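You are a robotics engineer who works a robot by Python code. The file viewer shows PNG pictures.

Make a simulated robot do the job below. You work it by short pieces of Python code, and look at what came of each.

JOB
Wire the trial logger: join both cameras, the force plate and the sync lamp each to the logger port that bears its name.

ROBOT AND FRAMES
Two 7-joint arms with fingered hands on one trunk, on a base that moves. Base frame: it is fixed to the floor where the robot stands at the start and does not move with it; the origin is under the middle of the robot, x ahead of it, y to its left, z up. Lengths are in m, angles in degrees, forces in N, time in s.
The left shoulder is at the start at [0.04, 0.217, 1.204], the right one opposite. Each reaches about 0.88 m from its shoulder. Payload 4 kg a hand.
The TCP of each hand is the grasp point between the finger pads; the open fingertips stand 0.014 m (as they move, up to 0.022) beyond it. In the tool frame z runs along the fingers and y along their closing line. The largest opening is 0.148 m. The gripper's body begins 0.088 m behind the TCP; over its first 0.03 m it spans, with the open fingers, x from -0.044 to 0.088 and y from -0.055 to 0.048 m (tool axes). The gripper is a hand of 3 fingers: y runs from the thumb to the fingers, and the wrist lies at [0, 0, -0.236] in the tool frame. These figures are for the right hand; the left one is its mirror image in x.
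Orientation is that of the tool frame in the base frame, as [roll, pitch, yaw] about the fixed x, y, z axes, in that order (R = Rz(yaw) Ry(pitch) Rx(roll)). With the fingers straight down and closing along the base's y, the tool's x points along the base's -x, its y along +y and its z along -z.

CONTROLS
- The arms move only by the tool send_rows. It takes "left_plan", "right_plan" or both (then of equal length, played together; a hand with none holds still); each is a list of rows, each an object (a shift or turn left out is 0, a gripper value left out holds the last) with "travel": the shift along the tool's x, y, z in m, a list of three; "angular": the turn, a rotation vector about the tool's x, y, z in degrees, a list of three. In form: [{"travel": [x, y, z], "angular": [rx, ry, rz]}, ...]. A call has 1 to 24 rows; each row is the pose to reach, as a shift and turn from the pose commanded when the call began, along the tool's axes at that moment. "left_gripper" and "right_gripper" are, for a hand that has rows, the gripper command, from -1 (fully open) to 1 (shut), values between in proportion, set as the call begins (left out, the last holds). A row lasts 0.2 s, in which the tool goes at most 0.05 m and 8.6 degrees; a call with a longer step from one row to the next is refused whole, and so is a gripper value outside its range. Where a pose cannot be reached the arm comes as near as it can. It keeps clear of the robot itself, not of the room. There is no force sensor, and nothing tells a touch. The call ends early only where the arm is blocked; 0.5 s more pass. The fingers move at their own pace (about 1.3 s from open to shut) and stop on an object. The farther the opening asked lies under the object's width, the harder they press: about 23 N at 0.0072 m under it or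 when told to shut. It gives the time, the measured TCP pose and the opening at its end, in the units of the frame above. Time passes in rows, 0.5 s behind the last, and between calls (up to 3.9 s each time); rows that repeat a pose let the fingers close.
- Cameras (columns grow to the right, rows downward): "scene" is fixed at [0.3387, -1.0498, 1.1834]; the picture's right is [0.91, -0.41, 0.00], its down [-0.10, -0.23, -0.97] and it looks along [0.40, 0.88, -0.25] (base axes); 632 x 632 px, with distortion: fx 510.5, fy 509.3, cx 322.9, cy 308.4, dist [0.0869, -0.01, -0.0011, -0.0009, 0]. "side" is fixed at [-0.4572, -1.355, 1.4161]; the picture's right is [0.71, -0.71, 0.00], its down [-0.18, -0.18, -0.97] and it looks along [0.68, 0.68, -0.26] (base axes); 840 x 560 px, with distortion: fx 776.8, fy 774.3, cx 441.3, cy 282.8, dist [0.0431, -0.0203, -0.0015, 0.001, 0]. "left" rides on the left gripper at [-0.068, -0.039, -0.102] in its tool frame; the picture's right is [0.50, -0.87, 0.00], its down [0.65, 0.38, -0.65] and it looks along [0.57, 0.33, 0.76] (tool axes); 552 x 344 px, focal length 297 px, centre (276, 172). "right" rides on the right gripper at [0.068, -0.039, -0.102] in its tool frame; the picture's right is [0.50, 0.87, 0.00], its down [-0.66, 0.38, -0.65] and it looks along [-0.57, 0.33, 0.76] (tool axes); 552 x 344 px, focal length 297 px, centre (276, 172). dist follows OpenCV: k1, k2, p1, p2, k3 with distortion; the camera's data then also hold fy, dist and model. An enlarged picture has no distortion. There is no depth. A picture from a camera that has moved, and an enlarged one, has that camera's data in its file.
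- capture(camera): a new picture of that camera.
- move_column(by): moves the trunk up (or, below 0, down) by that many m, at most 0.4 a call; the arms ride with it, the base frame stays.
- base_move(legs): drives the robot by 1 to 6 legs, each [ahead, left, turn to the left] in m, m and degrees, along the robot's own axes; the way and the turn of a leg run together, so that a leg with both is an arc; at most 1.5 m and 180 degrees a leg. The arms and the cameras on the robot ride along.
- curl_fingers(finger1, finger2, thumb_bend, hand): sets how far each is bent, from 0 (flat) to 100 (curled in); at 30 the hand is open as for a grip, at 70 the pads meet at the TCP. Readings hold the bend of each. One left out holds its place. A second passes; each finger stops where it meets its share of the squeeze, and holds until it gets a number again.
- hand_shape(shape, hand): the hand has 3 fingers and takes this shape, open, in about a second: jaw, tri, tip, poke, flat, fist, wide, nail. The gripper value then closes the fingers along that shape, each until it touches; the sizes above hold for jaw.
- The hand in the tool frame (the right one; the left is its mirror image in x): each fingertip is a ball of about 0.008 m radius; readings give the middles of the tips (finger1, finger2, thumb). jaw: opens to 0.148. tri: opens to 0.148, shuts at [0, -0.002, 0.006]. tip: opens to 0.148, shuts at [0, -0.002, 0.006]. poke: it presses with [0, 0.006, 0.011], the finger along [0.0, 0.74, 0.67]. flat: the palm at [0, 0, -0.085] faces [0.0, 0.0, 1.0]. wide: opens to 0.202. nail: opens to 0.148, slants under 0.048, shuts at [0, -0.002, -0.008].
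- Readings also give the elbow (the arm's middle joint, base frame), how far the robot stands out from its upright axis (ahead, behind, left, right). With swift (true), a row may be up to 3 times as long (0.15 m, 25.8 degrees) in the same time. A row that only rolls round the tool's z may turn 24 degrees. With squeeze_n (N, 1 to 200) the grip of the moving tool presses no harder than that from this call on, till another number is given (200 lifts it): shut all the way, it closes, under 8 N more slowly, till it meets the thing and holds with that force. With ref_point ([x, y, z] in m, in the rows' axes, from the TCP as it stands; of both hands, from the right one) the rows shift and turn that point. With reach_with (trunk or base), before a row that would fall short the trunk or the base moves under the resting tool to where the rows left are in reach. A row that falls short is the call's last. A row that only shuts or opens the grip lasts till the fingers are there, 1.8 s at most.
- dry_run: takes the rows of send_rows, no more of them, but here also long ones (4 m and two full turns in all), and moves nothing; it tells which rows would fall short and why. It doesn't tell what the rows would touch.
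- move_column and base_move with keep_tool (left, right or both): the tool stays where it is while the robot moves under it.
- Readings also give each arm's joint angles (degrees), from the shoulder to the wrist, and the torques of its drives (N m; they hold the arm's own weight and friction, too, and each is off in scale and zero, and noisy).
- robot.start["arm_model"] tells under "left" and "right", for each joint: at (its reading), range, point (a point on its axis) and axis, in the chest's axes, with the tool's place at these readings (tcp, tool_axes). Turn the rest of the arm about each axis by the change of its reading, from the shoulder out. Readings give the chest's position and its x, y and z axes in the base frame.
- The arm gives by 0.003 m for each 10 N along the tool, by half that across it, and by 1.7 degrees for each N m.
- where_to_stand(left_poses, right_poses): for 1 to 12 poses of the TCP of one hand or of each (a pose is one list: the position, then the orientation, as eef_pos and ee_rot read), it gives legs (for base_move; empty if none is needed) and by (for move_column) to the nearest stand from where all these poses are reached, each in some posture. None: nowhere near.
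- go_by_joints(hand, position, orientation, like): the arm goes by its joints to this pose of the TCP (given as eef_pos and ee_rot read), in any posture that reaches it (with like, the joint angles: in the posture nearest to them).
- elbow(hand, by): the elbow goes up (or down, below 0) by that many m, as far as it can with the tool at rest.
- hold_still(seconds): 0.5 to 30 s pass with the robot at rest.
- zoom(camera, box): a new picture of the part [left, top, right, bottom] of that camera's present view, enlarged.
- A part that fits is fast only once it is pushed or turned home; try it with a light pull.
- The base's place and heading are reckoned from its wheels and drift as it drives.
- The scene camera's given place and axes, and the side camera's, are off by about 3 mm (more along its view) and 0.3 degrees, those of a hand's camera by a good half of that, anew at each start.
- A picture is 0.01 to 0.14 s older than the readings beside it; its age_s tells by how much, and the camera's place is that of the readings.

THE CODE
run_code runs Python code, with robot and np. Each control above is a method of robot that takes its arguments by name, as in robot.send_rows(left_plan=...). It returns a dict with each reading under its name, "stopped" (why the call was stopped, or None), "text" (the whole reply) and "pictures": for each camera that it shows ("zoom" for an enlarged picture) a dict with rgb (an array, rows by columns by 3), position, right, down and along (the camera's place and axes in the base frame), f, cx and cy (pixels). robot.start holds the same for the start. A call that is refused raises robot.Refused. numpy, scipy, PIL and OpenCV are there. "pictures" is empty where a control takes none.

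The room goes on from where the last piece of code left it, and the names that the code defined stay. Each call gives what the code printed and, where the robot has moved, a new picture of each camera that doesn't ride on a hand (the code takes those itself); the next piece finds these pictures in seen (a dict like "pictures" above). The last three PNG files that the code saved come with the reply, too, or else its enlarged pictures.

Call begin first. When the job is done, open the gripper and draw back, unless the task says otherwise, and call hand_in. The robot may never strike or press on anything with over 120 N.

Request:
begin()

```text
The code runs in /workdir/runs/start0.
time: 0.0
left_eef_pos: [0.507, 0.1084, 1.0848]
left_ee_rot: [180.0, -0.1, -179.9]
left_grip_width: 0.148
left_shape: jaw
left_bend: [30.0, 30.0, 30.0]
left_fingertips: [[-0.0706, 0.0412, 0.0062], [0.0708, 0.0415, 0.0062], [-0.0008, -0.082, 0.0064]]
left_joint angles: [112.1, 25.8, -101.8, 93.3, -103.8, 105.4, -58.3]
left_joint torques: [21.03, -0.42, 8.77, -1.65, -0.03, 0.0, -0.03]
left_elbow: [0.3596, 0.3483, 1.3286]
right_eef_pos: [0.4095, -0.3446, 1.1763]
right_ee_rot: [179.9, 0.0, -180.0]
right_grip_width: 0.1481
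right_shape: jaw
right_bend: [30.0, 30.0, 30.0]
right_fingertips: [[0.071, 0.0407, 0.0062], [-0.0706, 0.0413, 0.0058], [0.0002, -0.0823, 0.0069]]
right_joint angles: [-19.5, 135.3, 26.2, 106.2, -77.5, 94.1, 92.2]
right_joint torques: [11.02, 10.0, 4.56, -3.33, -0.02, 0.14, 0.0]
right_elbow: [0.1541, -0.4598, 1.4509]
trunk travel left (down, up): [-0.375, 0.131]
robot x, y, heading: [-0.0018, 0.0023, -0.2]
stands out: [0.602, 0.276, 0.418, 0.547]
chest position: [0.0042, -0.0005, 1.2039]
chest axes: [[1.0, 0.0, -0.0042], [0.0, 1.0, 0.0009], [0.0042, -0.0009, 1.0]]
at 0 s; pictures: scene, side
```

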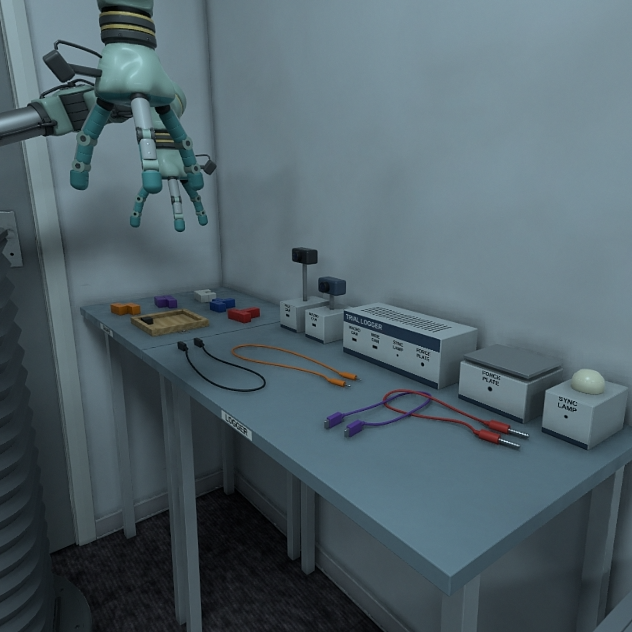

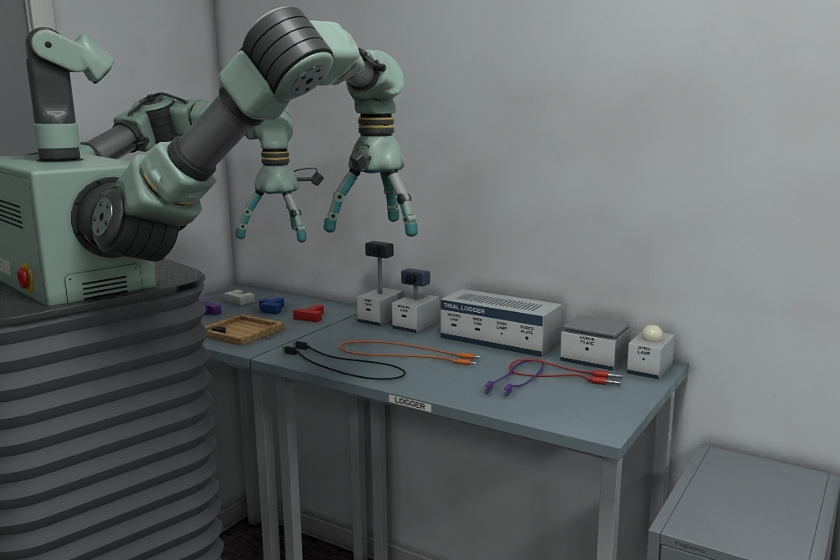

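```python
from PIL import Image
import cv2, json
print(robot.start.keys())
print(robot.start['arm_model'])
def save(p, name):
    Image.fromarray(np.asarray(p['rgb']).astype(np.uint8)).save(name)
r=robot.zoom(camera='scene', box=[265,235,475,445]); save(r['pictures']['zoom'],'z1.png')
print({k:v for k,v in r['pictures']['zoom'].items() if k!='rgb'}, r['pictures']['zoom']['rgb'].shape)
r=robot.zoom(camera='scene', box=[430,310,632,512]); save(r['pictures']['zoom'],'z2.png')
r=robot.zoom(camera='scene', box=[160,290,370,500]); save(r['pictures']['zoom'],'z3.png')
```

```text
dict_keys(['stopped', 'text', 'time', 'left_eef_pos', 'left_ee_rot', 'left_grip_width', 'left_shape', 'left_bend', 'left_fingertips', 'left_joint angles', 'left_joint torques', 'left_elbow', 'right_eef_pos', 'right_ee_rot', 'right_grip_width', 'right_shape', 'right_bend', 'right_fingertips', 'right_joint angles', 'right_joint torques', 'right_elbow', 'trunk travel left (down, up)', 'robot x, y, heading', 'stands out', 'chest position', 'chest axes', 'pictures', 'arm_model'])
{'left': {'at': [112.06, 25.84, -101.79, 93.28, -103.83, 105.44, -58.29], 'range': [[-66.0, 170.0], [-23.0, 147.0], [-147.0, 147.0], [2.0, 144.0], [-164.0, 164.0], [-164.0, 164.0], [-172.0, 172.0]], 'point': [[0.035, 0.1475, 0.0008], [0.035, 0.2176, 0.0008], [0.1262, 0.2654, 0.0381], [0.3533, 0.3504, 0.1245], [0.4168, 0.2816, 0.1306], [0.4969, 0.1107, 0.122], [0.4973, 0.1107, 0.067]], 'axis': [[0.0, -1.0, 0.0009], [-0.3794, 0.0008, 0.9252], [-0.8328, -0.4361, -0.341], [0.2889, 0.1831, -0.9397], [-0.4238, 0.9046, 0.046], [0.45, 0.7382, 0.5025], [-0.0076, 0.0015, 1.0]], 'slides': [False, False, False, False, False, False, False], 'tcp': [0.4987, 0.1104, -0.1137], 'tool_axes': [[-1.0, -0.0019, -0.0076], [-0.0019, 1.0, -0.0015], [0.0076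, -0.0015, -1.0]]}, 'right': {'at': [-19.47, 135.25, 26.2, 106.21, -77.51, 94.11, 92.22], 'range': [[-66.0, 170.0], [-23.0, 147.0], [-147.0, 147.0], [2.0, 144.0], [-164.0, 164.0], [-164.0, 164.0], [-172.0, 172.0]], 'point': [[0.035, -0.1453, 0.0011], [0.035, -0.2155, 0.0012], [0.0606, -0.2925, 0.0747], [0.149, -0.4629, 0.2462], [0.239, -0.4364, 0.2487], [0.3989, -0.3424, 0.2129], [0.3993, -0.3424, 0.1579]], 'axis': [[0.0, -1.0, 0.0009], [-0.9442, 0.0003, 0.3295], [0.234, -0.7034, 0.6712], [-0.2088, 0.6379, 0.7413], [0.8465, 0.4974, -0.1897], [-0.0297, 0.8653, -0.5004], [0.008, 0.0, -1.0]], 'slides': [False, False, False, False, False, False, False], 'tcp': [0.4008, -0.3424, -0.0228], 'tool_axes': [[-1.0, -0.0002, -0.008], [-0.0002, 1.0, 0.0], [0.008, 0.0, -1.0]]}}
{'position': array([ 0.3387, -1.0498,  1.1834]), 'right': array([ 0.9105, -0.4136,  0.    ]), 'down': array([-0.1024, -0.2254, -0.9689]), 'along': array([ 0.4007,  0.8821, -0.2475]), 'f': 1539.8, 'cx': 175.2, 'cy': 221.2, 'age_s': 0.032} (632, 632, 3)
at 0 s; pictures: z1.png, z2.png, z3.png
```

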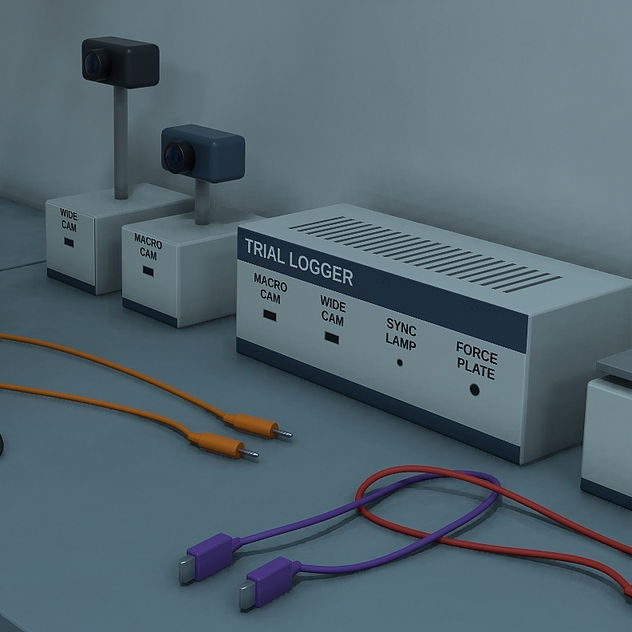

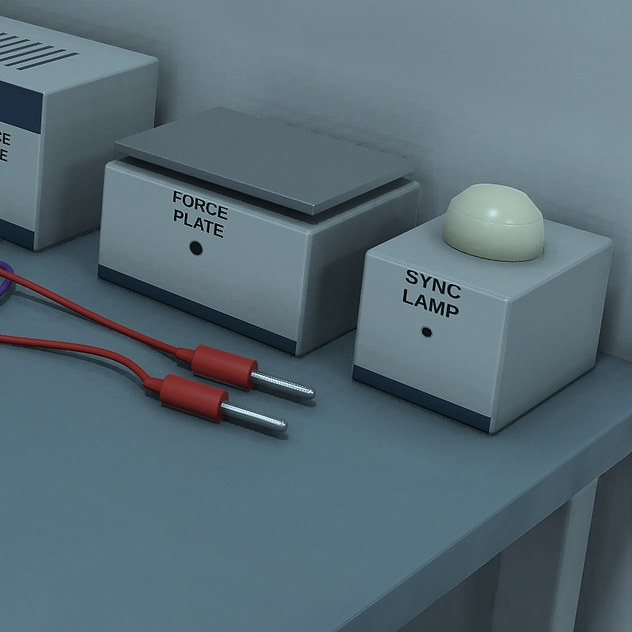

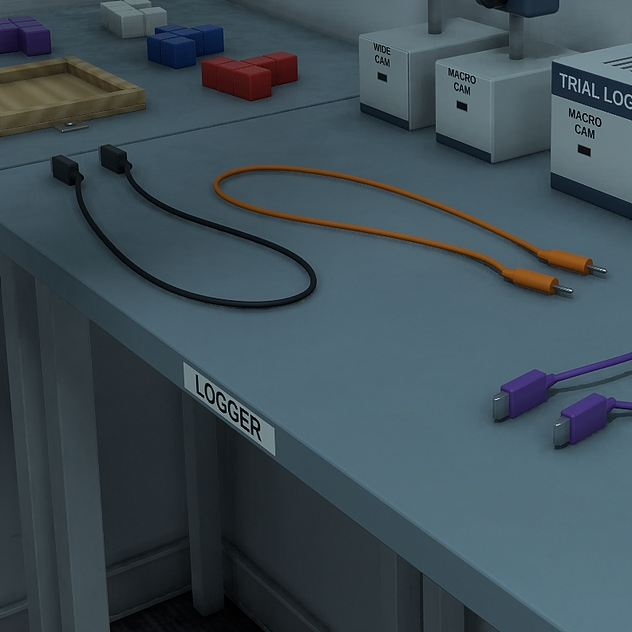

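```python
r=robot.zoom(camera='scene', box=[310,370,420,480]); save(r['pictures']['zoom'],'z1.png')
r=robot.zoom(camera='side', box=[270,230,500,420]); save(r['pictures']['zoom'],'z2.png')
r=robot.zoom(camera='side', box=[460,260,700,430]); save(r['pictures']['zoom'],'z3.png')
```

```text
at 0 s; pictures: z1.png, z2.png, z3.png
```

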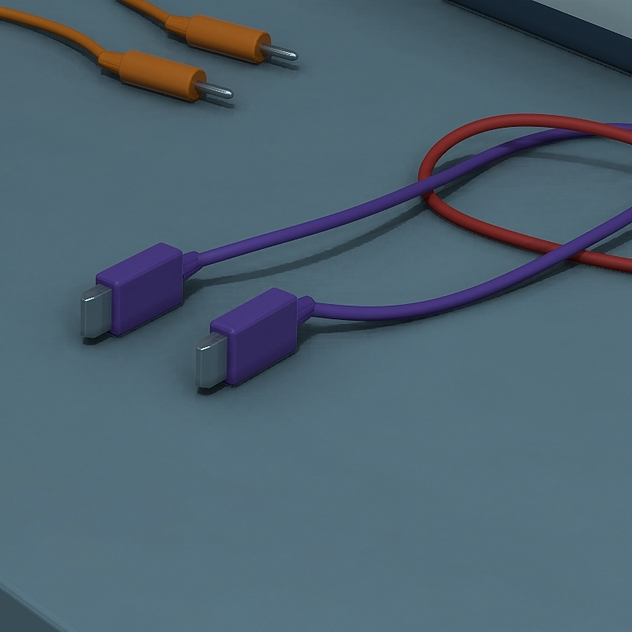

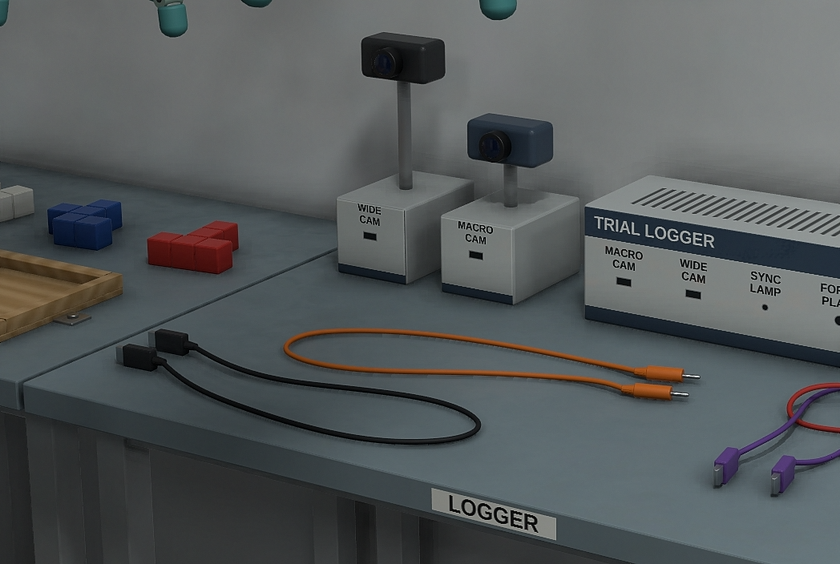

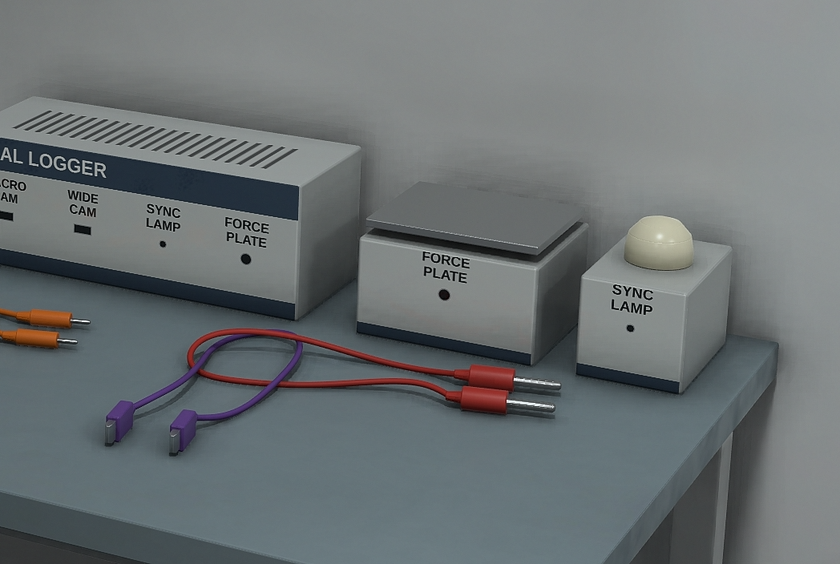

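```python
for c in ['left','right']:
    r=robot.capture(camera=c); p=r['pictures'][c]; save(p,c+'.png')
    print({k:v for k,v in p.items() if k!='rgb'})
print({k:v for k,v in robot.start['pictures']['scene'].items() if k!='rgb'})
print({k:v for k,v in robot.start['pictures']['side'].items() if k!='rgb'})
r=robot.zoom(camera='scene', box=[160,310,265,415]); save(r['pictures']['zoom'],'z1.png')
```

```text
{'position': array([0.5756, 0.0675, 1.1885]), 'right': array([-4.980e-01, -8.673e-01, -7.000e-04]), 'down': array([-0.6557,  0.3759,  0.6547]), 'along': array([-0.5675,  0.3265, -0.7558]), 'f': 297.0, 'cx': 276.0, 'cy': 172.0, 'age_s': 0.038}
{'position': array([ 0.3446, -0.3833,  1.2788]), 'right': array([-4.997e-01,  8.662e-01,  6.000e-04]), 'down': array([0.6548, 0.3771, 0.6549]), 'along': array([ 0.5672,  0.3277, -0.7556]), 'f': 297.0, 'cx': 276.0, 'cy': 172.0, 'age_s': 0.043}
{'position': array([ 0.3387, -1.0498,  1.1834]), 'right': array([ 0.9105, -0.4136,  0.    ]), 'down': array([-0.1024, -0.2254, -0.9689]), 'along': array([ 0.4007,  0.8821, -0.2475]), 'f': 510.5, 'cx': 322.9, 'cy': 308.4, 'fy': 509.3, 'dist': array([ 0.0869, -0.01  , -0.0011, -0.0009,  0.    ]), 'model': 'radial', 'age_s': 0.032}
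{'position': array([-0.4572, -1.355 ,  1.4161]), 'right': array([ 0.7064, -0.7078,  0.    ]), 'down': array([-0.1809, -0.1806, -0.9668]), 'along': array([ 0.6843,  0.683 , -0.2556]), 'f': 776.8, 'cx': 441.3, 'cy': 282.8, 'fy': 774.3, 'dist': array([ 0.0431, -0.0203, -0.0015,  0.001 ,  0.    ]), 'model': 'radial', 'age_s': 0.022}
at 0 s; pictures: left.png, right.png, z1.png
```

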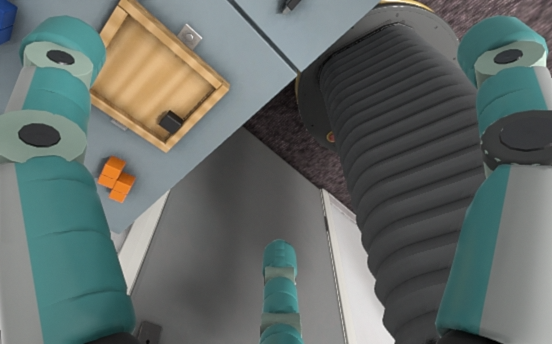

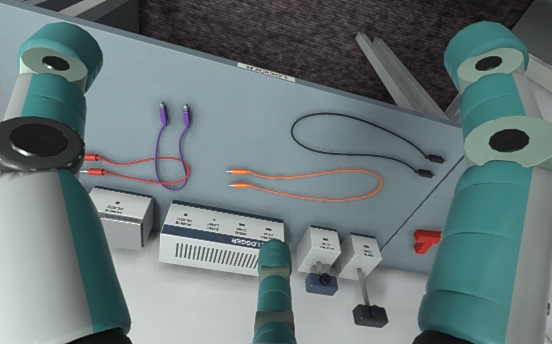

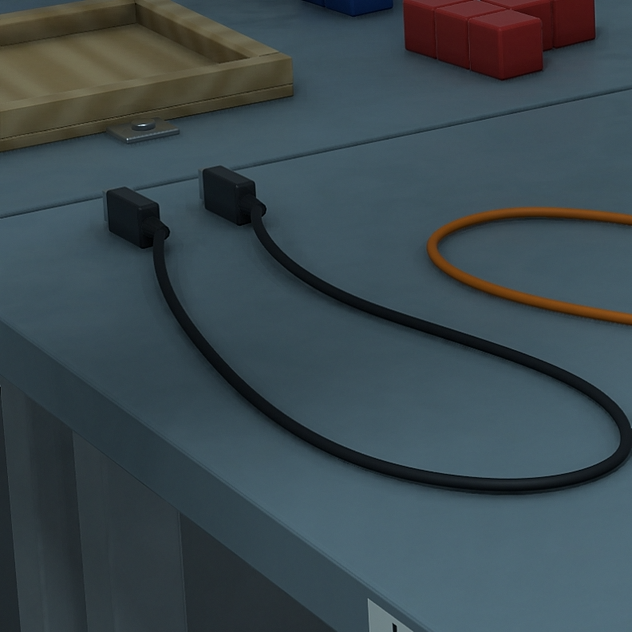

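```python
from scipy.spatial.transform import Rotation as Rot
def ray(p,u,v):
    if 'dist' in p:
        K=np.array([[p['f'],0,p['cx']],[0,p.get('fy',p['f']),p['cy']],[0,0,1]])
        x,y=cv2.undistortPoints(np.array([[[u,v]]],float),K,np.array(p['dist']))[0,0]
    else:
        x=(u-p['cx'])/p['f']; y=(v-p['cy'])/p['f']
    d=np.array(p['along'])+x*np.array(p['right'])+y*np.array(p['down'])
    return np.array(p['position']), d/np.linalg.norm(d)
def proj(p,X):
    X=np.atleast_2d(np.array(X,float))-np.array(p['position'])
    c=np.stack([X@np.array(p['right']),X@np.array(p['down']),X@np.array(p['along'])],1)
    if 'dist' in p:
        K=np.array([[p['f'],0,p['cx']],[0,p.get('fy',p['f']),p['cy']],[0,0,1]])
        return cv2.projectPoints(c,np.zeros(3),np.zeros(3),K,np.array(p['dist']))[0][:,0]
    return np.stack([p['cx']+p['f']*c[:,0]/c[:,2],p['cy']+p['f']*c[:,1]/c[:,2]],1)
def tri(obs):
    A=np.zeros((3,3));b=np.zeros(3);R=[]
    for p,u,v in obs:
        o,d=ray(p,u,v);M=np.eye(3)-np.outer(d,d);A+=M;b+=M@o;R.append((o,M))
    X=np.linalg.solve(A,b)
    return X,[round(float(np.linalg.norm(M@(X-o)))*1000,2) for o,M in R]
def onz(p,u,v,z):
    o,d=ray(p,u,v);return o+d*(z-o[2])/d[2]
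def Z(cam,box,name=None):
    p=robot.zoom(camera=cam,box=[float(b) for b in box])['pictures']['zoom']
    if name: save(p,name)
    return p
def C(cam,name=None):
    p=robot.capture(camera=cam)['pictures'][cam]
    if name: save(p,name)
    return p
np.set_printoptions(precision=4,suppress=True)
pa=Z('right',[70,90,260,210],'z1.png')
pb=Z('right',[150,170,400,300],'z2.png')
pc=Z('right',[220,90,460,220],'z3.png')
print(pa['rgb'].shape,pb['rgb'].shape,pc['rgb'].shape)
```

```text
(344, 552, 3) (344, 552, 3) (344, 552, 3)
at 0 s; pictures: z1.png, z2.png, z3.png
```

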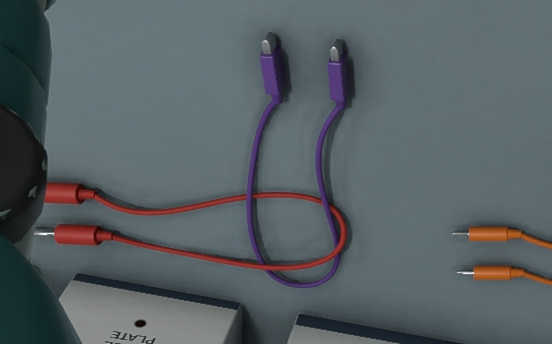

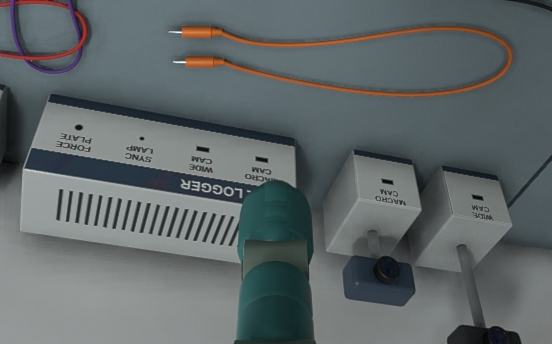

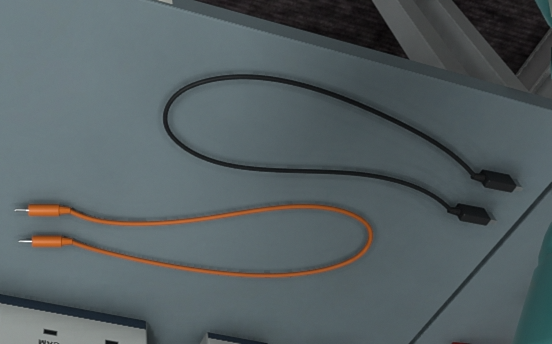

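```python
s1=Z('scene',[265,235,475,445]); s2=Z('scene',[430,310,632,512]); s3=Z('scene',[160,290,370,500])
d2=Z('side',[270,230,500,420]); d3=Z('side',[460,260,700,430])
pts={
'wide_dev':[(s1,69,242),(d2,370,236),(pb,478,197.5)],
'macro_dev':[(s1,148.5,271),(d2,475.5,255),(pb,387,181.5)],
'L_macro':[(s1,269.5,315.5),(d2,624,282),(pb,261.5,159.5)],
'L_wide':[(s1,331.5,338),(d2,693,294),(pb,203,149.5)],
'L_sync':[(s1,400,362.5),(d2,765,307),(d3,163,244),(pb,142,138.5)],
'L_force':[(s1,474.5,389.5),(d3,245.5,259),(pb,79,127.5)],
'force_dev':[(s2,196,248),(d3,444,295),(pa,140,323.5)],
'sync_dev':[(s2,427,332),(d3,630.5,328)],
'log_bl':[(s1,237,351),(d2,585,318),(pb,296,139)],
'log_br':[(s1,520,464),(d3,295,319),(pb,50,95)],
'log_tr':[(s1,529,316),(d3,299,186),(pb,24,168)],
'or1tip':[(s1,292,436),(d2,699,377),(pc,19,242)],
'or2tip':[(s1,258,456),(d2,688,395),(pc,14,210)],
'red1tip':[(s2,315,394),(d3,560,385)],
'red2tip':[(s2,287,427),(d3,555,408)],
'pur1tip':[(s1,183,573),(d3,109,432)],
'pur2tip':[(s1,244,599),(d3,174,443)],
'blk1':[(s3,63,169),(d2,140,357),(pc,497,181)],
'blk2':[(s3,112,158),(d2,171,342),(pc,473,214)],
}
P={}
for k,o in pts.items():
    P[k],e=tri(o);print(k,P[k],e)
```

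```text
wide_dev [0.7742 0.132  0.8397] [5.17, 6.74, 4.54]
macro_dev [0.7996 0.0229 0.8407] [4.76, 7.2, 4.36]
L_macro [ 0.8336 -0.1176  0.8414] [3.99, 6.35, 3.28]
L_wide [ 0.8492 -0.179   0.8415] [3.66, 6.02, 2.98]
L_sync [ 0.8644 -0.2399  0.8404] [5.02, 4.25, 4.27, 4.1]
L_force [ 0.8801 -0.3029  0.8417] [3.6, 5.67, 2.45]
force_dev [ 0.9151 -0.4422  0.8416] [3.08, 5.09, 2.16]
sync_dev [ 0.9747 -0.5428  0.8268] [1.37, 1.37]
log_bl [ 0.8277 -0.078   0.8022] [4.53, 5.92, 2.92]
log_br [ 0.8907 -0.339   0.8044] [3.06, 5.66, 2.85]
log_tr [ 0.8898 -0.3392  0.8996] [3.5, 5.2, 1.97]
or1tip [ 0.7823 -0.2471  0.8064] [3.35, 6.27, 3.51]
or2tip [ 0.7475 -0.2675  0.8066] [3.38, 6.24, 3.53]
red1tip [ 0.9277 -0.5215  0.7938] [1.06, 1.06]
red2tip [ 0.8894 -0.5419  0.7949] [1.24, 1.24]
pur1tip [ 0.6489 -0.3773  0.8013] [1.35, 1.35]
pur2tip [ 0.6659 -0.415   0.8004] [1.62, 1.62]
blk1 [0.5035 0.0898 0.8077] [5.24, 5.93, 5.48]
blk2 [0.5418 0.1024 0.8074] [5.46, 6.15, 5.3]
at 0 s; pictures: 016_zoom.png, 017_zoom.png, 018_zoom.png
```

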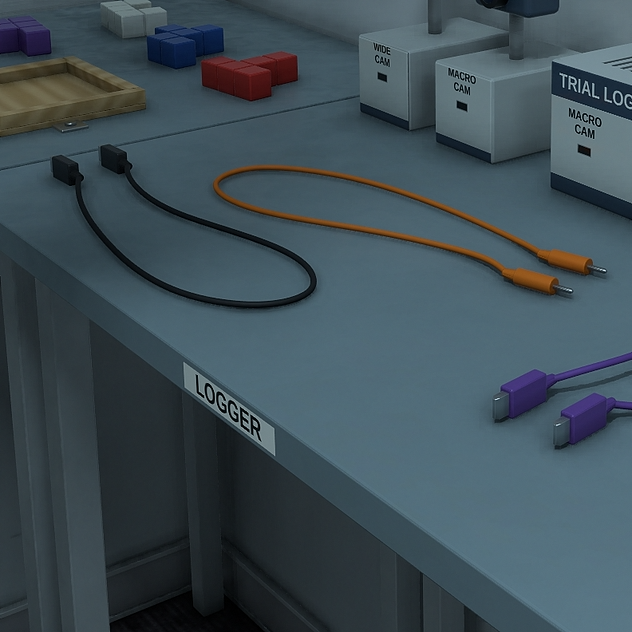

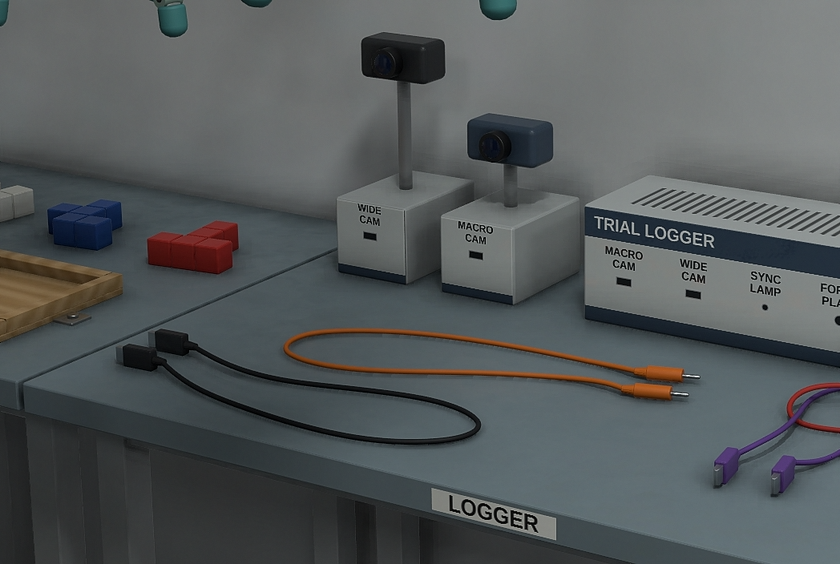

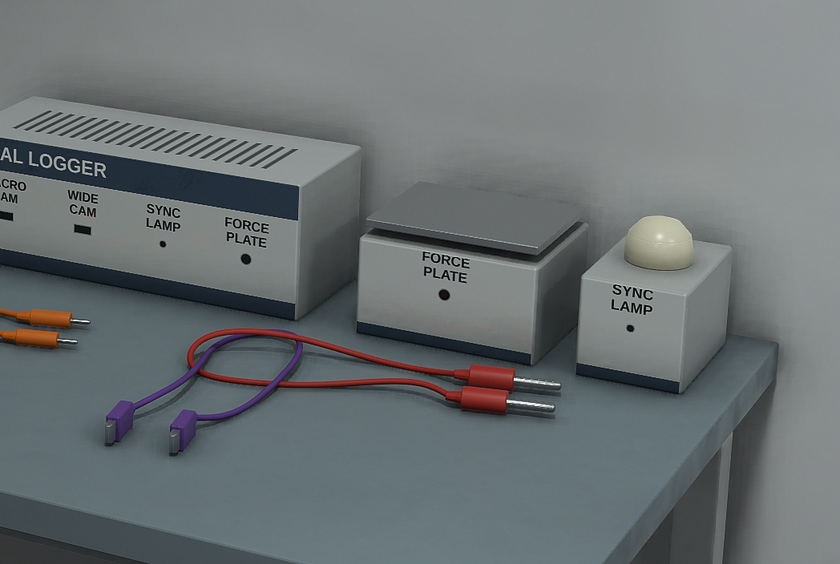

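```python
import time
last=robot.start
def show(r,h='right'):
    print('t',r['time'],'stop',r['stopped'],'pos',r[h+'_eef_pos'],'rot',r[h+'_ee_rot'],'w',r[h+'_grip_width'],'bend',r[h+'_bend'],'tips',r[h+'_fingertips'])
ims=[]
for sh in ['tip','nail']:
    r=robot.hand_shape(shape=sh,hand='right'); show(r)
    for g in [0.3,0.6,0.8,1.0]:
        r=robot.send_rows(right_plan=[{}]*3,right_gripper=g); show(r)
        if g in (0.6,1.0):
            ims.append(cv2.resize(Z('scene',[50,60,210,220])['rgb'],(400,400)))
print(r['text'])
print(r['pictures'].keys())
Image.fromarray(np.hstack(ims)).save('z1.png')
C('right','z2.png')
```

```text
t 0.9 stop None pos [0.4098, -0.3446, 1.1763] rot [179.8, -0.1, -180.0] w 0.1481 bend [30.0, 30.0, 30.0] tips [[0.071, 0.0407, 0.0062], [-0.0706, 0.0413, 0.0058], [0.0002, -0.0823, 0.0069]]
t 4.2 stop None pos [0.409, -0.3435, 1.1772] rot [179.8, -0.1, -180.0] w 0.0523 bend [56.0, 56.0, 56.0] tips [[0.0292, 0.0166, 0.0057], [-0.0286, 0.017, 0.0059], [0.0006, -0.0345, 0.0056]]
t 5.8 stop None pos [0.4091, -0.3434, 1.1772] rot [179.8, -0.1, -180.0] w 0.0292 bend [63.0, 63.0, 62.0] tips [[0.0193, 0.011, 0.0065], [-0.0185, 0.0106, 0.0057], [-0.0001, -0.0223, 0.0061]]
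t 7.4 stop None pos [0.4091, -0.3434, 1.1773] rot [179.8, -0.1, -180.0] w 0.0143 bend [66.0, 66.0, 66.0] tips [[0.0135, 0.0078, 0.0051], [-0.0129, 0.0082, 0.0062], [0.0003, -0.015, 0.0066]]
t 8.8 stop None pos [0.4091, -0.3434, 1.1773] rot [179.8, -0.1, -180.0] w 0.0002 bend [71.0, 71.0, 70.0] tips [[0.005, 0.0045, 0.0049], [-0.0048, 0.0042, 0.0049], [0.0003, -0.0046, 0.0044]]
t 9.7 stop None pos [0.4091, -0.3434, 1.1773] rot [179.8, -0.1, -180.0] w 0.1385 bend [34.0, 34.0, 33.0] tips [[0.065, 0.0379, 0.0088], [-0.0652, 0.037, 0.0085], [-0.0001, -0.0759, 0.0076]]
t 12.3 stop None pos [0.4091, -0.3434, 1.1773] rot [179.8, -0.1, -180.0] w 0.0509 bend [59.0, 59.0, 48.0] tips [[0.0289, 0.0174, -0.0063], [-0.0296, 0.0165, -0.0061], [0.0003, -0.0338, -0.006]]
t 13.9 stop None pos [0.4091, -0.3434, 1.1772] rot [179.8, -0.1, -180.0] w 0.0283 bend [67.0, 67.0, 55.0] tips [[0.0185, 0.0106, -0.0076], [-0.0186, 0.0114, -0.0074], [0.0002, -0.023, -0.0076]]
t 15.3 stop None pos [0.4091, -0.3434, 1.1773] rot [179.8, -0.1, -180.0] w 0.0139 bend [72.0, 72.0, 59.0] tips [[0.0128, 0.0067, -0.0078], [-0.0133, 0.0066, -0.008], [-0.0002, -0.0145, -0.0077]]
t 16.5 stop None pos [0.4091, -0.3434, 1.1773] rot [179.8, -0.1, -180.0] w 0.0 bend [75.0, 75.0, 84.0] tips [[0.0062, 0.0027, -0.0071], [-0.0049, 0.0039, -0.0081], [0.0, -0.0056, -0.0093]]
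time: 16.5
left_eef_pos: [0.5074, 0.1078, 1.0858]
left_ee_rot: [179.9, -0.2, -179.9]
left_grip_width: 0.148
left_shape: jaw
left_bend: [30.0, 30.0, 30.0]
left_fingertips: [[-0.0706, 0.0412, 0.0062], [0.0708, 0.0415, 0.0062], [-0.0008, -0.082, 0.0064]]
left_joint angles: [112.1, 25.8, -101.8, 93.3, -103.8, 105.5, -58.2]
left_joint torques: [20.96, -1.03, 8.82, -1.19, -0.13, 0.03, -0.03]
left_elbow: [0.3596, 0.3483, 1.3286]
right_eef_pos: [0.4091, -0.3434, 1.1773]
right_ee_rot: [179.8, -0.1, -180.0]
right_grip_width: 0.0
right_shape: nail
right_bend: [75.0, 75.0, 84.0]
right_fingertips: [[0.0062, 0.0027, -0.0071], [-0.0049, 0.0039, -0.0081], [0.0, -0.0056, -0.0093]]
right_joint angles: [-19.2, 135.4, 26.3, 106.3, -77.3, 94.3, 92.3]
right_joint torques: [10.4, 10.13, 4.26, -3.54, -0.05, 0.1, 0.02]
right_elbow: [0.1507, -0.463, 1.4473]
right joints allow a turn about the tool's z of: [80.0, -260.0]
trunk travel left (down, up): [-0.375, 0.131]
robot x, y, heading: [-0.0018, 0.0023, -0.2]
stands out: [0.602, 0.276, 0.418, 0.546]
chest position: [0.0042, -0.0005, 1.2039]
chest axes: [[1.0, 0.0, -0.0042], [0.0, 1.0, 0.0009], [0.0042, -0.0009, 1.0]]
dict_keys([])
at 17 s; pictures: scene, side, z1.png, z2.png
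```

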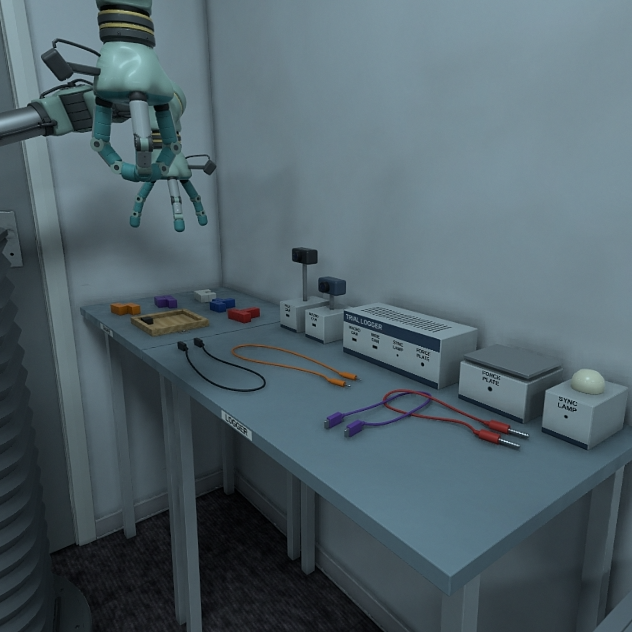

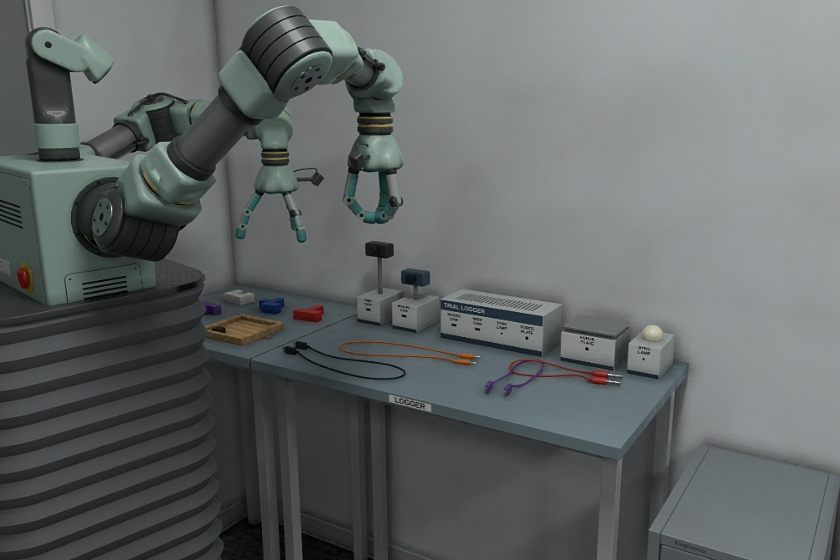

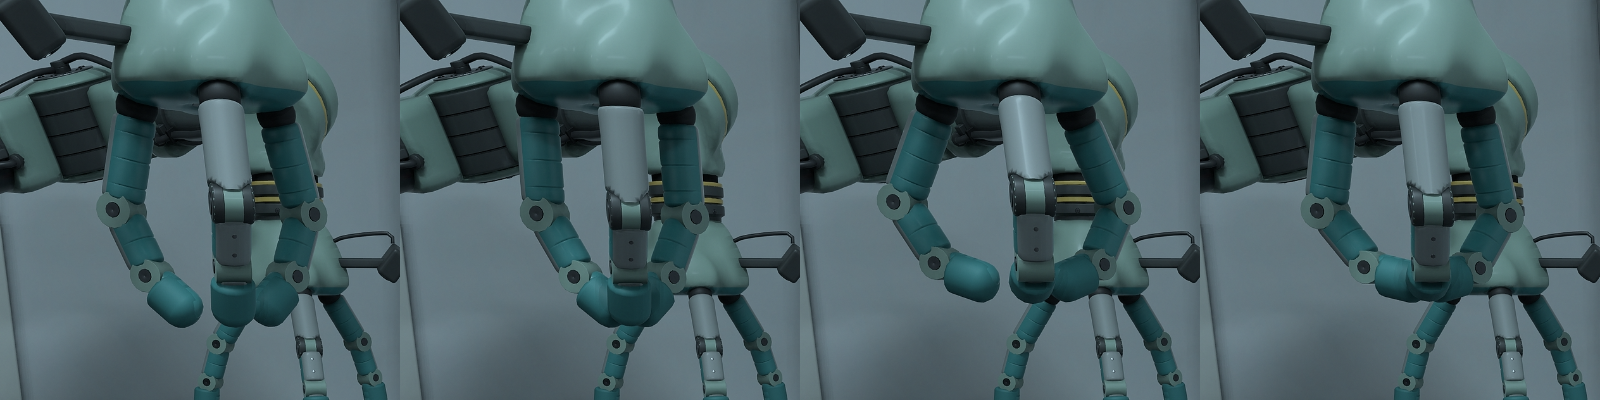

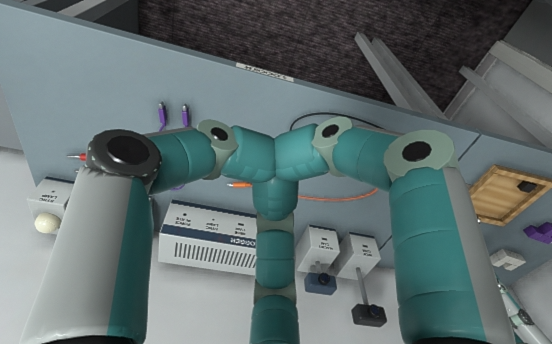

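```python
ims=[]
r=robot.hand_shape(shape='jaw',hand='right'); show(r)
for g in [0.6,0.8]:
    r=robot.send_rows(right_plan=[{}]*3,right_gripper=g); show(r)
ims.append(cv2.resize(Z('scene',[30,60,230,260])['rgb'],(400,400)))
r=robot.hand_shape(shape='jaw',hand='right')
for b in [0,15,50,60,65,70,80,90,100]:
    r=robot.curl_fingers(finger1=b,finger2=30,thumb_bend=30,hand='right'); show(r)
    if b in (0,65,80,100): ims.append(cv2.resize(Z('scene',[30,60,230,260])['rgb'],(400,400)))
r=robot.curl_fingers(finger1=30,finger2=30,thumb_bend=100,hand='right'); show(r)
r=robot.curl_fingers(finger1=65,finger2=65,hand='right'); show(r)
ims.append(cv2.resize(Z('scene',[30,60,230,260])['rgb'],(400,400)))
Image.fromarray(np.vstack([np.hstack(ims[:3]),np.hstack(ims[3:])])).save('z1.png')
C('right','z2.png')
Z('side',[300,110,450,240],'z3.png');
```

```text
t 17.4 stop None pos [0.4091, -0.3434, 1.1772] rot [179.8, -0.1, -180.0] w 0.1373 bend [34.0, 33.0, 33.0] tips [[0.0642, 0.0371, 0.0082], [-0.0661, 0.0379, 0.0076], [-0.0006, -0.0782, 0.0067]]
t 20.2 stop None pos [0.4091, -0.3434, 1.1773] rot [179.8, -0.1, -180.0] w 0.0291 bend [62.0, 62.0, 62.0] tips [[0.0188, 0.0112, 0.0057], [-0.0188, 0.011, 0.0061], [-0.0004, -0.0233, 0.0071]]
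t 21.6 stop None pos [0.4091, -0.3434, 1.1773] rot [179.8, -0.1, -180.0] w 0.0158 bend [67.0, 66.0, 66.0] tips [[0.013, 0.0075, 0.0063], [-0.0128, 0.0071, 0.0053], [0.0, -0.0155, 0.0064]]
t 23.5 stop None pos [0.4091, -0.3434, 1.1773] rot [179.8, -0.1, -180.0] w 0.1524 bend [4.0, 30.0, 20.0] tips [[0.0944, 0.0548, -0.0111], [-0.0713, 0.0406, 0.0065], [-0.0001, -0.0818, 0.006]]
t 24.4 stop None pos [0.4091, -0.3434, 1.1773] rot [179.8, -0.1, -180.0] w 0.1421 bend [15.0, 30.0, 20.0] tips [[0.0867, 0.0506, -0.0045], [-0.0713, 0.0406, 0.0065], [-0.0001, -0.0818, 0.006]]
t 25.8 stop None pos [0.4091, -0.3434, 1.1773] rot [179.8, -0.1, -180.0] w 0.1044 bend [44.0, 30.0, 31.0] tips [[0.0479, 0.0285, 0.0091], [-0.0713, 0.0406, 0.0065], [-0.0001, -0.0818, 0.006]]
t 27.2 stop None pos [0.4091, -0.3434, 1.1773] rot [179.8, -0.1, -180.0] w 0.0849 bend [60.0, 30.0, 31.0] tips [[0.023, 0.0124, 0.0059], [-0.0713, 0.0406, 0.0065], [-0.0003, -0.0835, 0.0055]]
t 28.1 stop None pos [0.4091, -0.3434, 1.1772] rot [179.8, -0.1, -180.0] w 0.0797 bend [65.0, 30.0, 31.0] tips [[0.0151, 0.0092, 0.0061], [-0.0713, 0.0406, 0.0065], [-0.0003, -0.0851, 0.0056]]
t 29.0 stop None pos [0.4091, -0.3434, 1.1772] rot [179.8, -0.1, -180.0] w 0.0745 bend [70.0, 30.0, 30.0] tips [[0.0064, 0.0032, 0.0064], [-0.0713, 0.0406, 0.0065], [-0.0003, -0.0851, 0.0056]]
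t 29.9 stop None pos [0.4091, -0.3434, 1.1773] rot [179.8, -0.1, -180.0] w 0.0683 bend [79.0, 30.0, 30.0] tips [[-0.0066, -0.0028, -0.0062], [-0.0713, 0.0406, 0.0065], [-0.0004, -0.086, 0.0062]]
t 31.1 stop None pos [0.4091, -0.3434, 1.1773] rot [179.8, -0.1, -180.0] w 0.0698 bend [90.0, 30.0, 30.0] tips [[-0.0155, -0.0091, -0.0264], [-0.0713, 0.0406, 0.0065], [-0.0005, -0.0855, 0.0053]]
t 32.5 stop None pos [0.4091, -0.3434, 1.1773] rot [179.8, -0.1, -180.0] w 0.0755 bend [100.0, 30.0, 31.0] tips [[-0.0181, -0.0108, -0.0459], [-0.0713, 0.0406, 0.0065], [0.0004, -0.0829, 0.0047]]
t 33.9 stop None pos [0.4091, -0.3434, 1.1773] rot [179.8, -0.1, -180.0] w 0.0 bend [78.0, 30.0, 80.0] tips [[0.0027, 0.006, -0.0137], [-0.0713, 0.0406, 0.0065], [0.0, -0.0046, -0.0038]]
t 35.4 stop None pos [0.4091, -0.3434, 1.1773] rot [179.8, -0.1, -180.0] w 0.0 bend [77.0, 63.0, 75.0] tips [[-0.0005, 0.0125, -0.0125], [-0.0177, 0.0095, 0.0075], [0.0006, 0.0064, -0.0008]]
at 35 s; pictures: scene, side, z1.png, z2.png, z3.png
```

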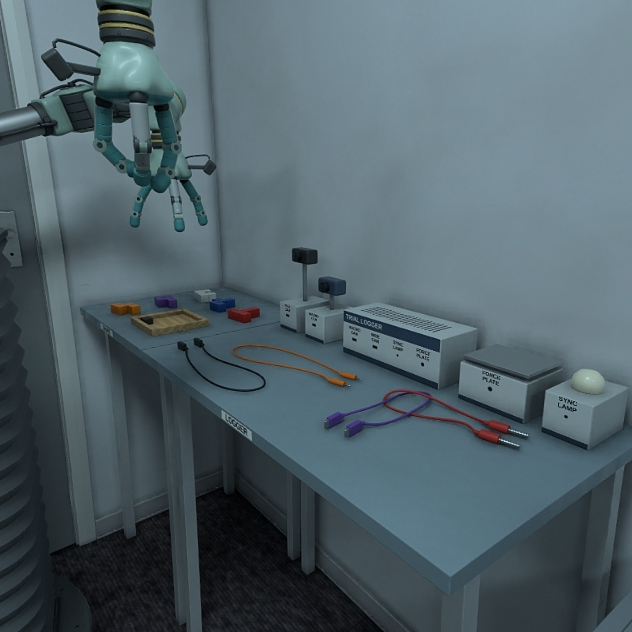

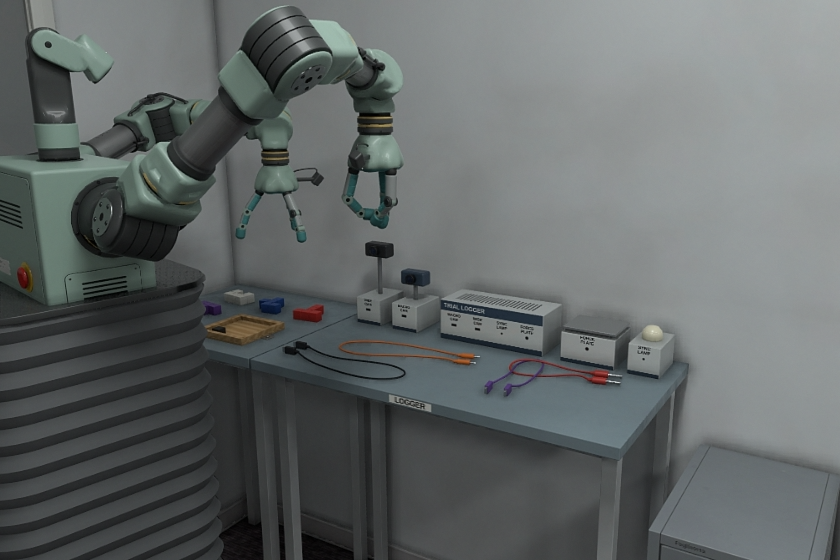

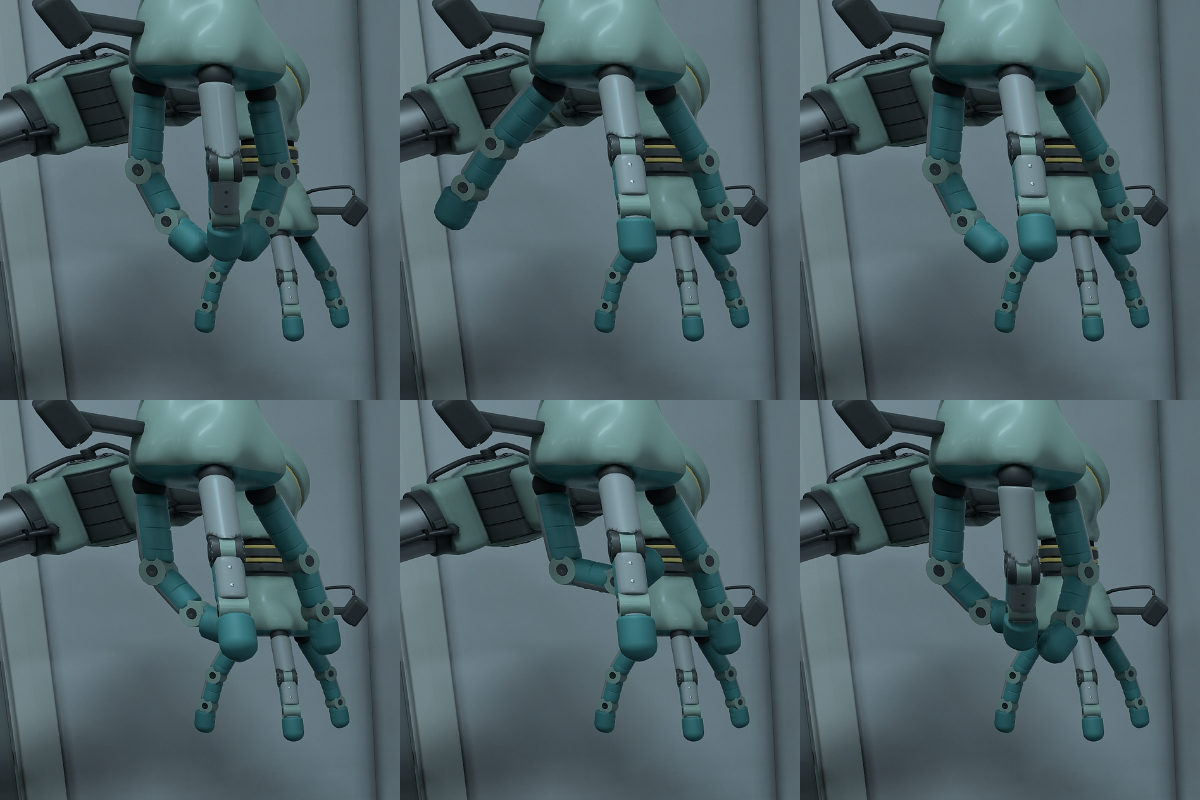

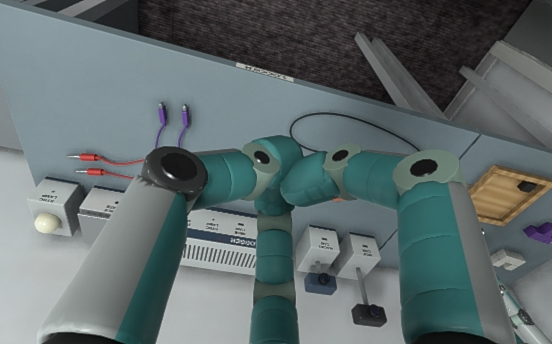

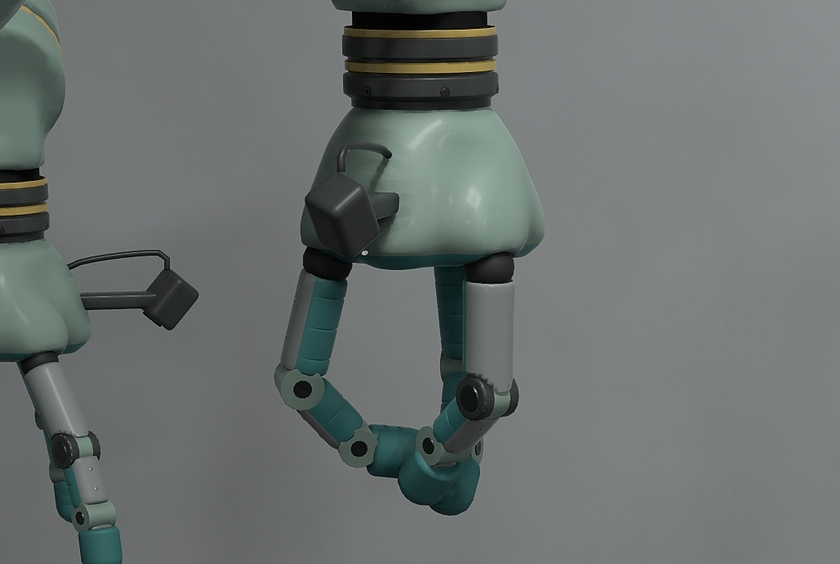

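```python
ims=[]
r=robot.hand_shape(shape='jaw',hand='right'); show(r)
r=robot.hold_still(seconds=1); show(r)
r=robot.curl_fingers(thumb_bend=100,hand='right'); show(r)
r=robot.hold_still(seconds=1); show(r)
for b in [55,60,65,68]:
    r=robot.curl_fingers(finger1=b,finger2=b,hand='right'); show(r)
    if b in (60,65): ims.append(C('right')['rgb'])
Image.fromarray(np.hstack(ims)).save('z1.png')
Z('scene',[50,60,210,220],'z2.png')
Z('side',[300,110,450,240],'z3.png');
```

```text
t 36.3 stop None pos [0.4091, -0.3434, 1.1773] rot [179.8, -0.1, -180.0] w 0.1097 bend [41.0, 40.0, 44.0] tips [[0.0538, 0.0312, 0.0061], [-0.056, 0.0317, 0.007], [0.0001, -0.062, 0.0071]]
t 37.3 stop None pos [0.4091, -0.3434, 1.1772] rot [179.8, -0.1, -180.0] w 0.1466 bend [30.0, 30.0, 31.0] tips [[0.0707, 0.0409, 0.0055], [-0.0713, 0.0412, 0.0059], [0.0002, -0.0818, 0.0055]]
t 38.7 stop None pos [0.4091, -0.3434, 1.1773] rot [179.8, -0.1, -180.0] w 0.0649 bend [30.0, 30.0, 80.0] tips [[0.0707, 0.0409, 0.0055], [-0.0713, 0.0412, 0.0059], [-0.0007, 0.0078, -0.0104]]
t 39.7 stop None pos [0.4091, -0.3434, 1.1773] rot [179.8, -0.1, -180.0] w 0.0681 bend [30.0, 30.0, 100.0] tips [[0.0707, 0.0409, 0.0055], [-0.0713, 0.0412, 0.0059], [0.0, 0.0276, -0.0361]]
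t 41.2 stop None pos [0.4091, -0.3434, 1.1773] rot [179.8, -0.1, -180.0] w 0.0485 bend [52.0, 51.0, 100.0] tips [[0.0357, 0.0196, 0.0087], [-0.0358, 0.0217, 0.0095], [0.0005, 0.0261, -0.0442]]
t 42.3 stop None pos [0.4091, -0.3434, 1.1773] rot [179.8, -0.1, -180.0] w 0.0373 bend [60.0, 60.0, 100.0] tips [[0.0224, 0.0143, 0.0055], [-0.0231, 0.0132, 0.0055], [0.0011, 0.0286, -0.0394]]
t 43.2 stop None pos [0.4091, -0.3434, 1.1773] rot [179.8, -0.1, -180.0] w 0.0355 bend [65.0, 65.0, 99.0] tips [[0.0155, 0.0092, 0.0066], [-0.0153, 0.0092, 0.0063], [-0.0004, 0.0283, -0.0378]]
t 44.5 stop None pos [0.4091, -0.3434, 1.1772] rot [179.8, -0.1, -180.0] w 0.036 bend [68.0, 68.0, 100.0] tips [[0.0102, 0.006, 0.0062], [-0.0102, 0.0063, 0.0062], [0.0006, 0.0274, -0.0394]]
at 45 s; pictures: scene, side, z1.png, z2.png, z3.png
```

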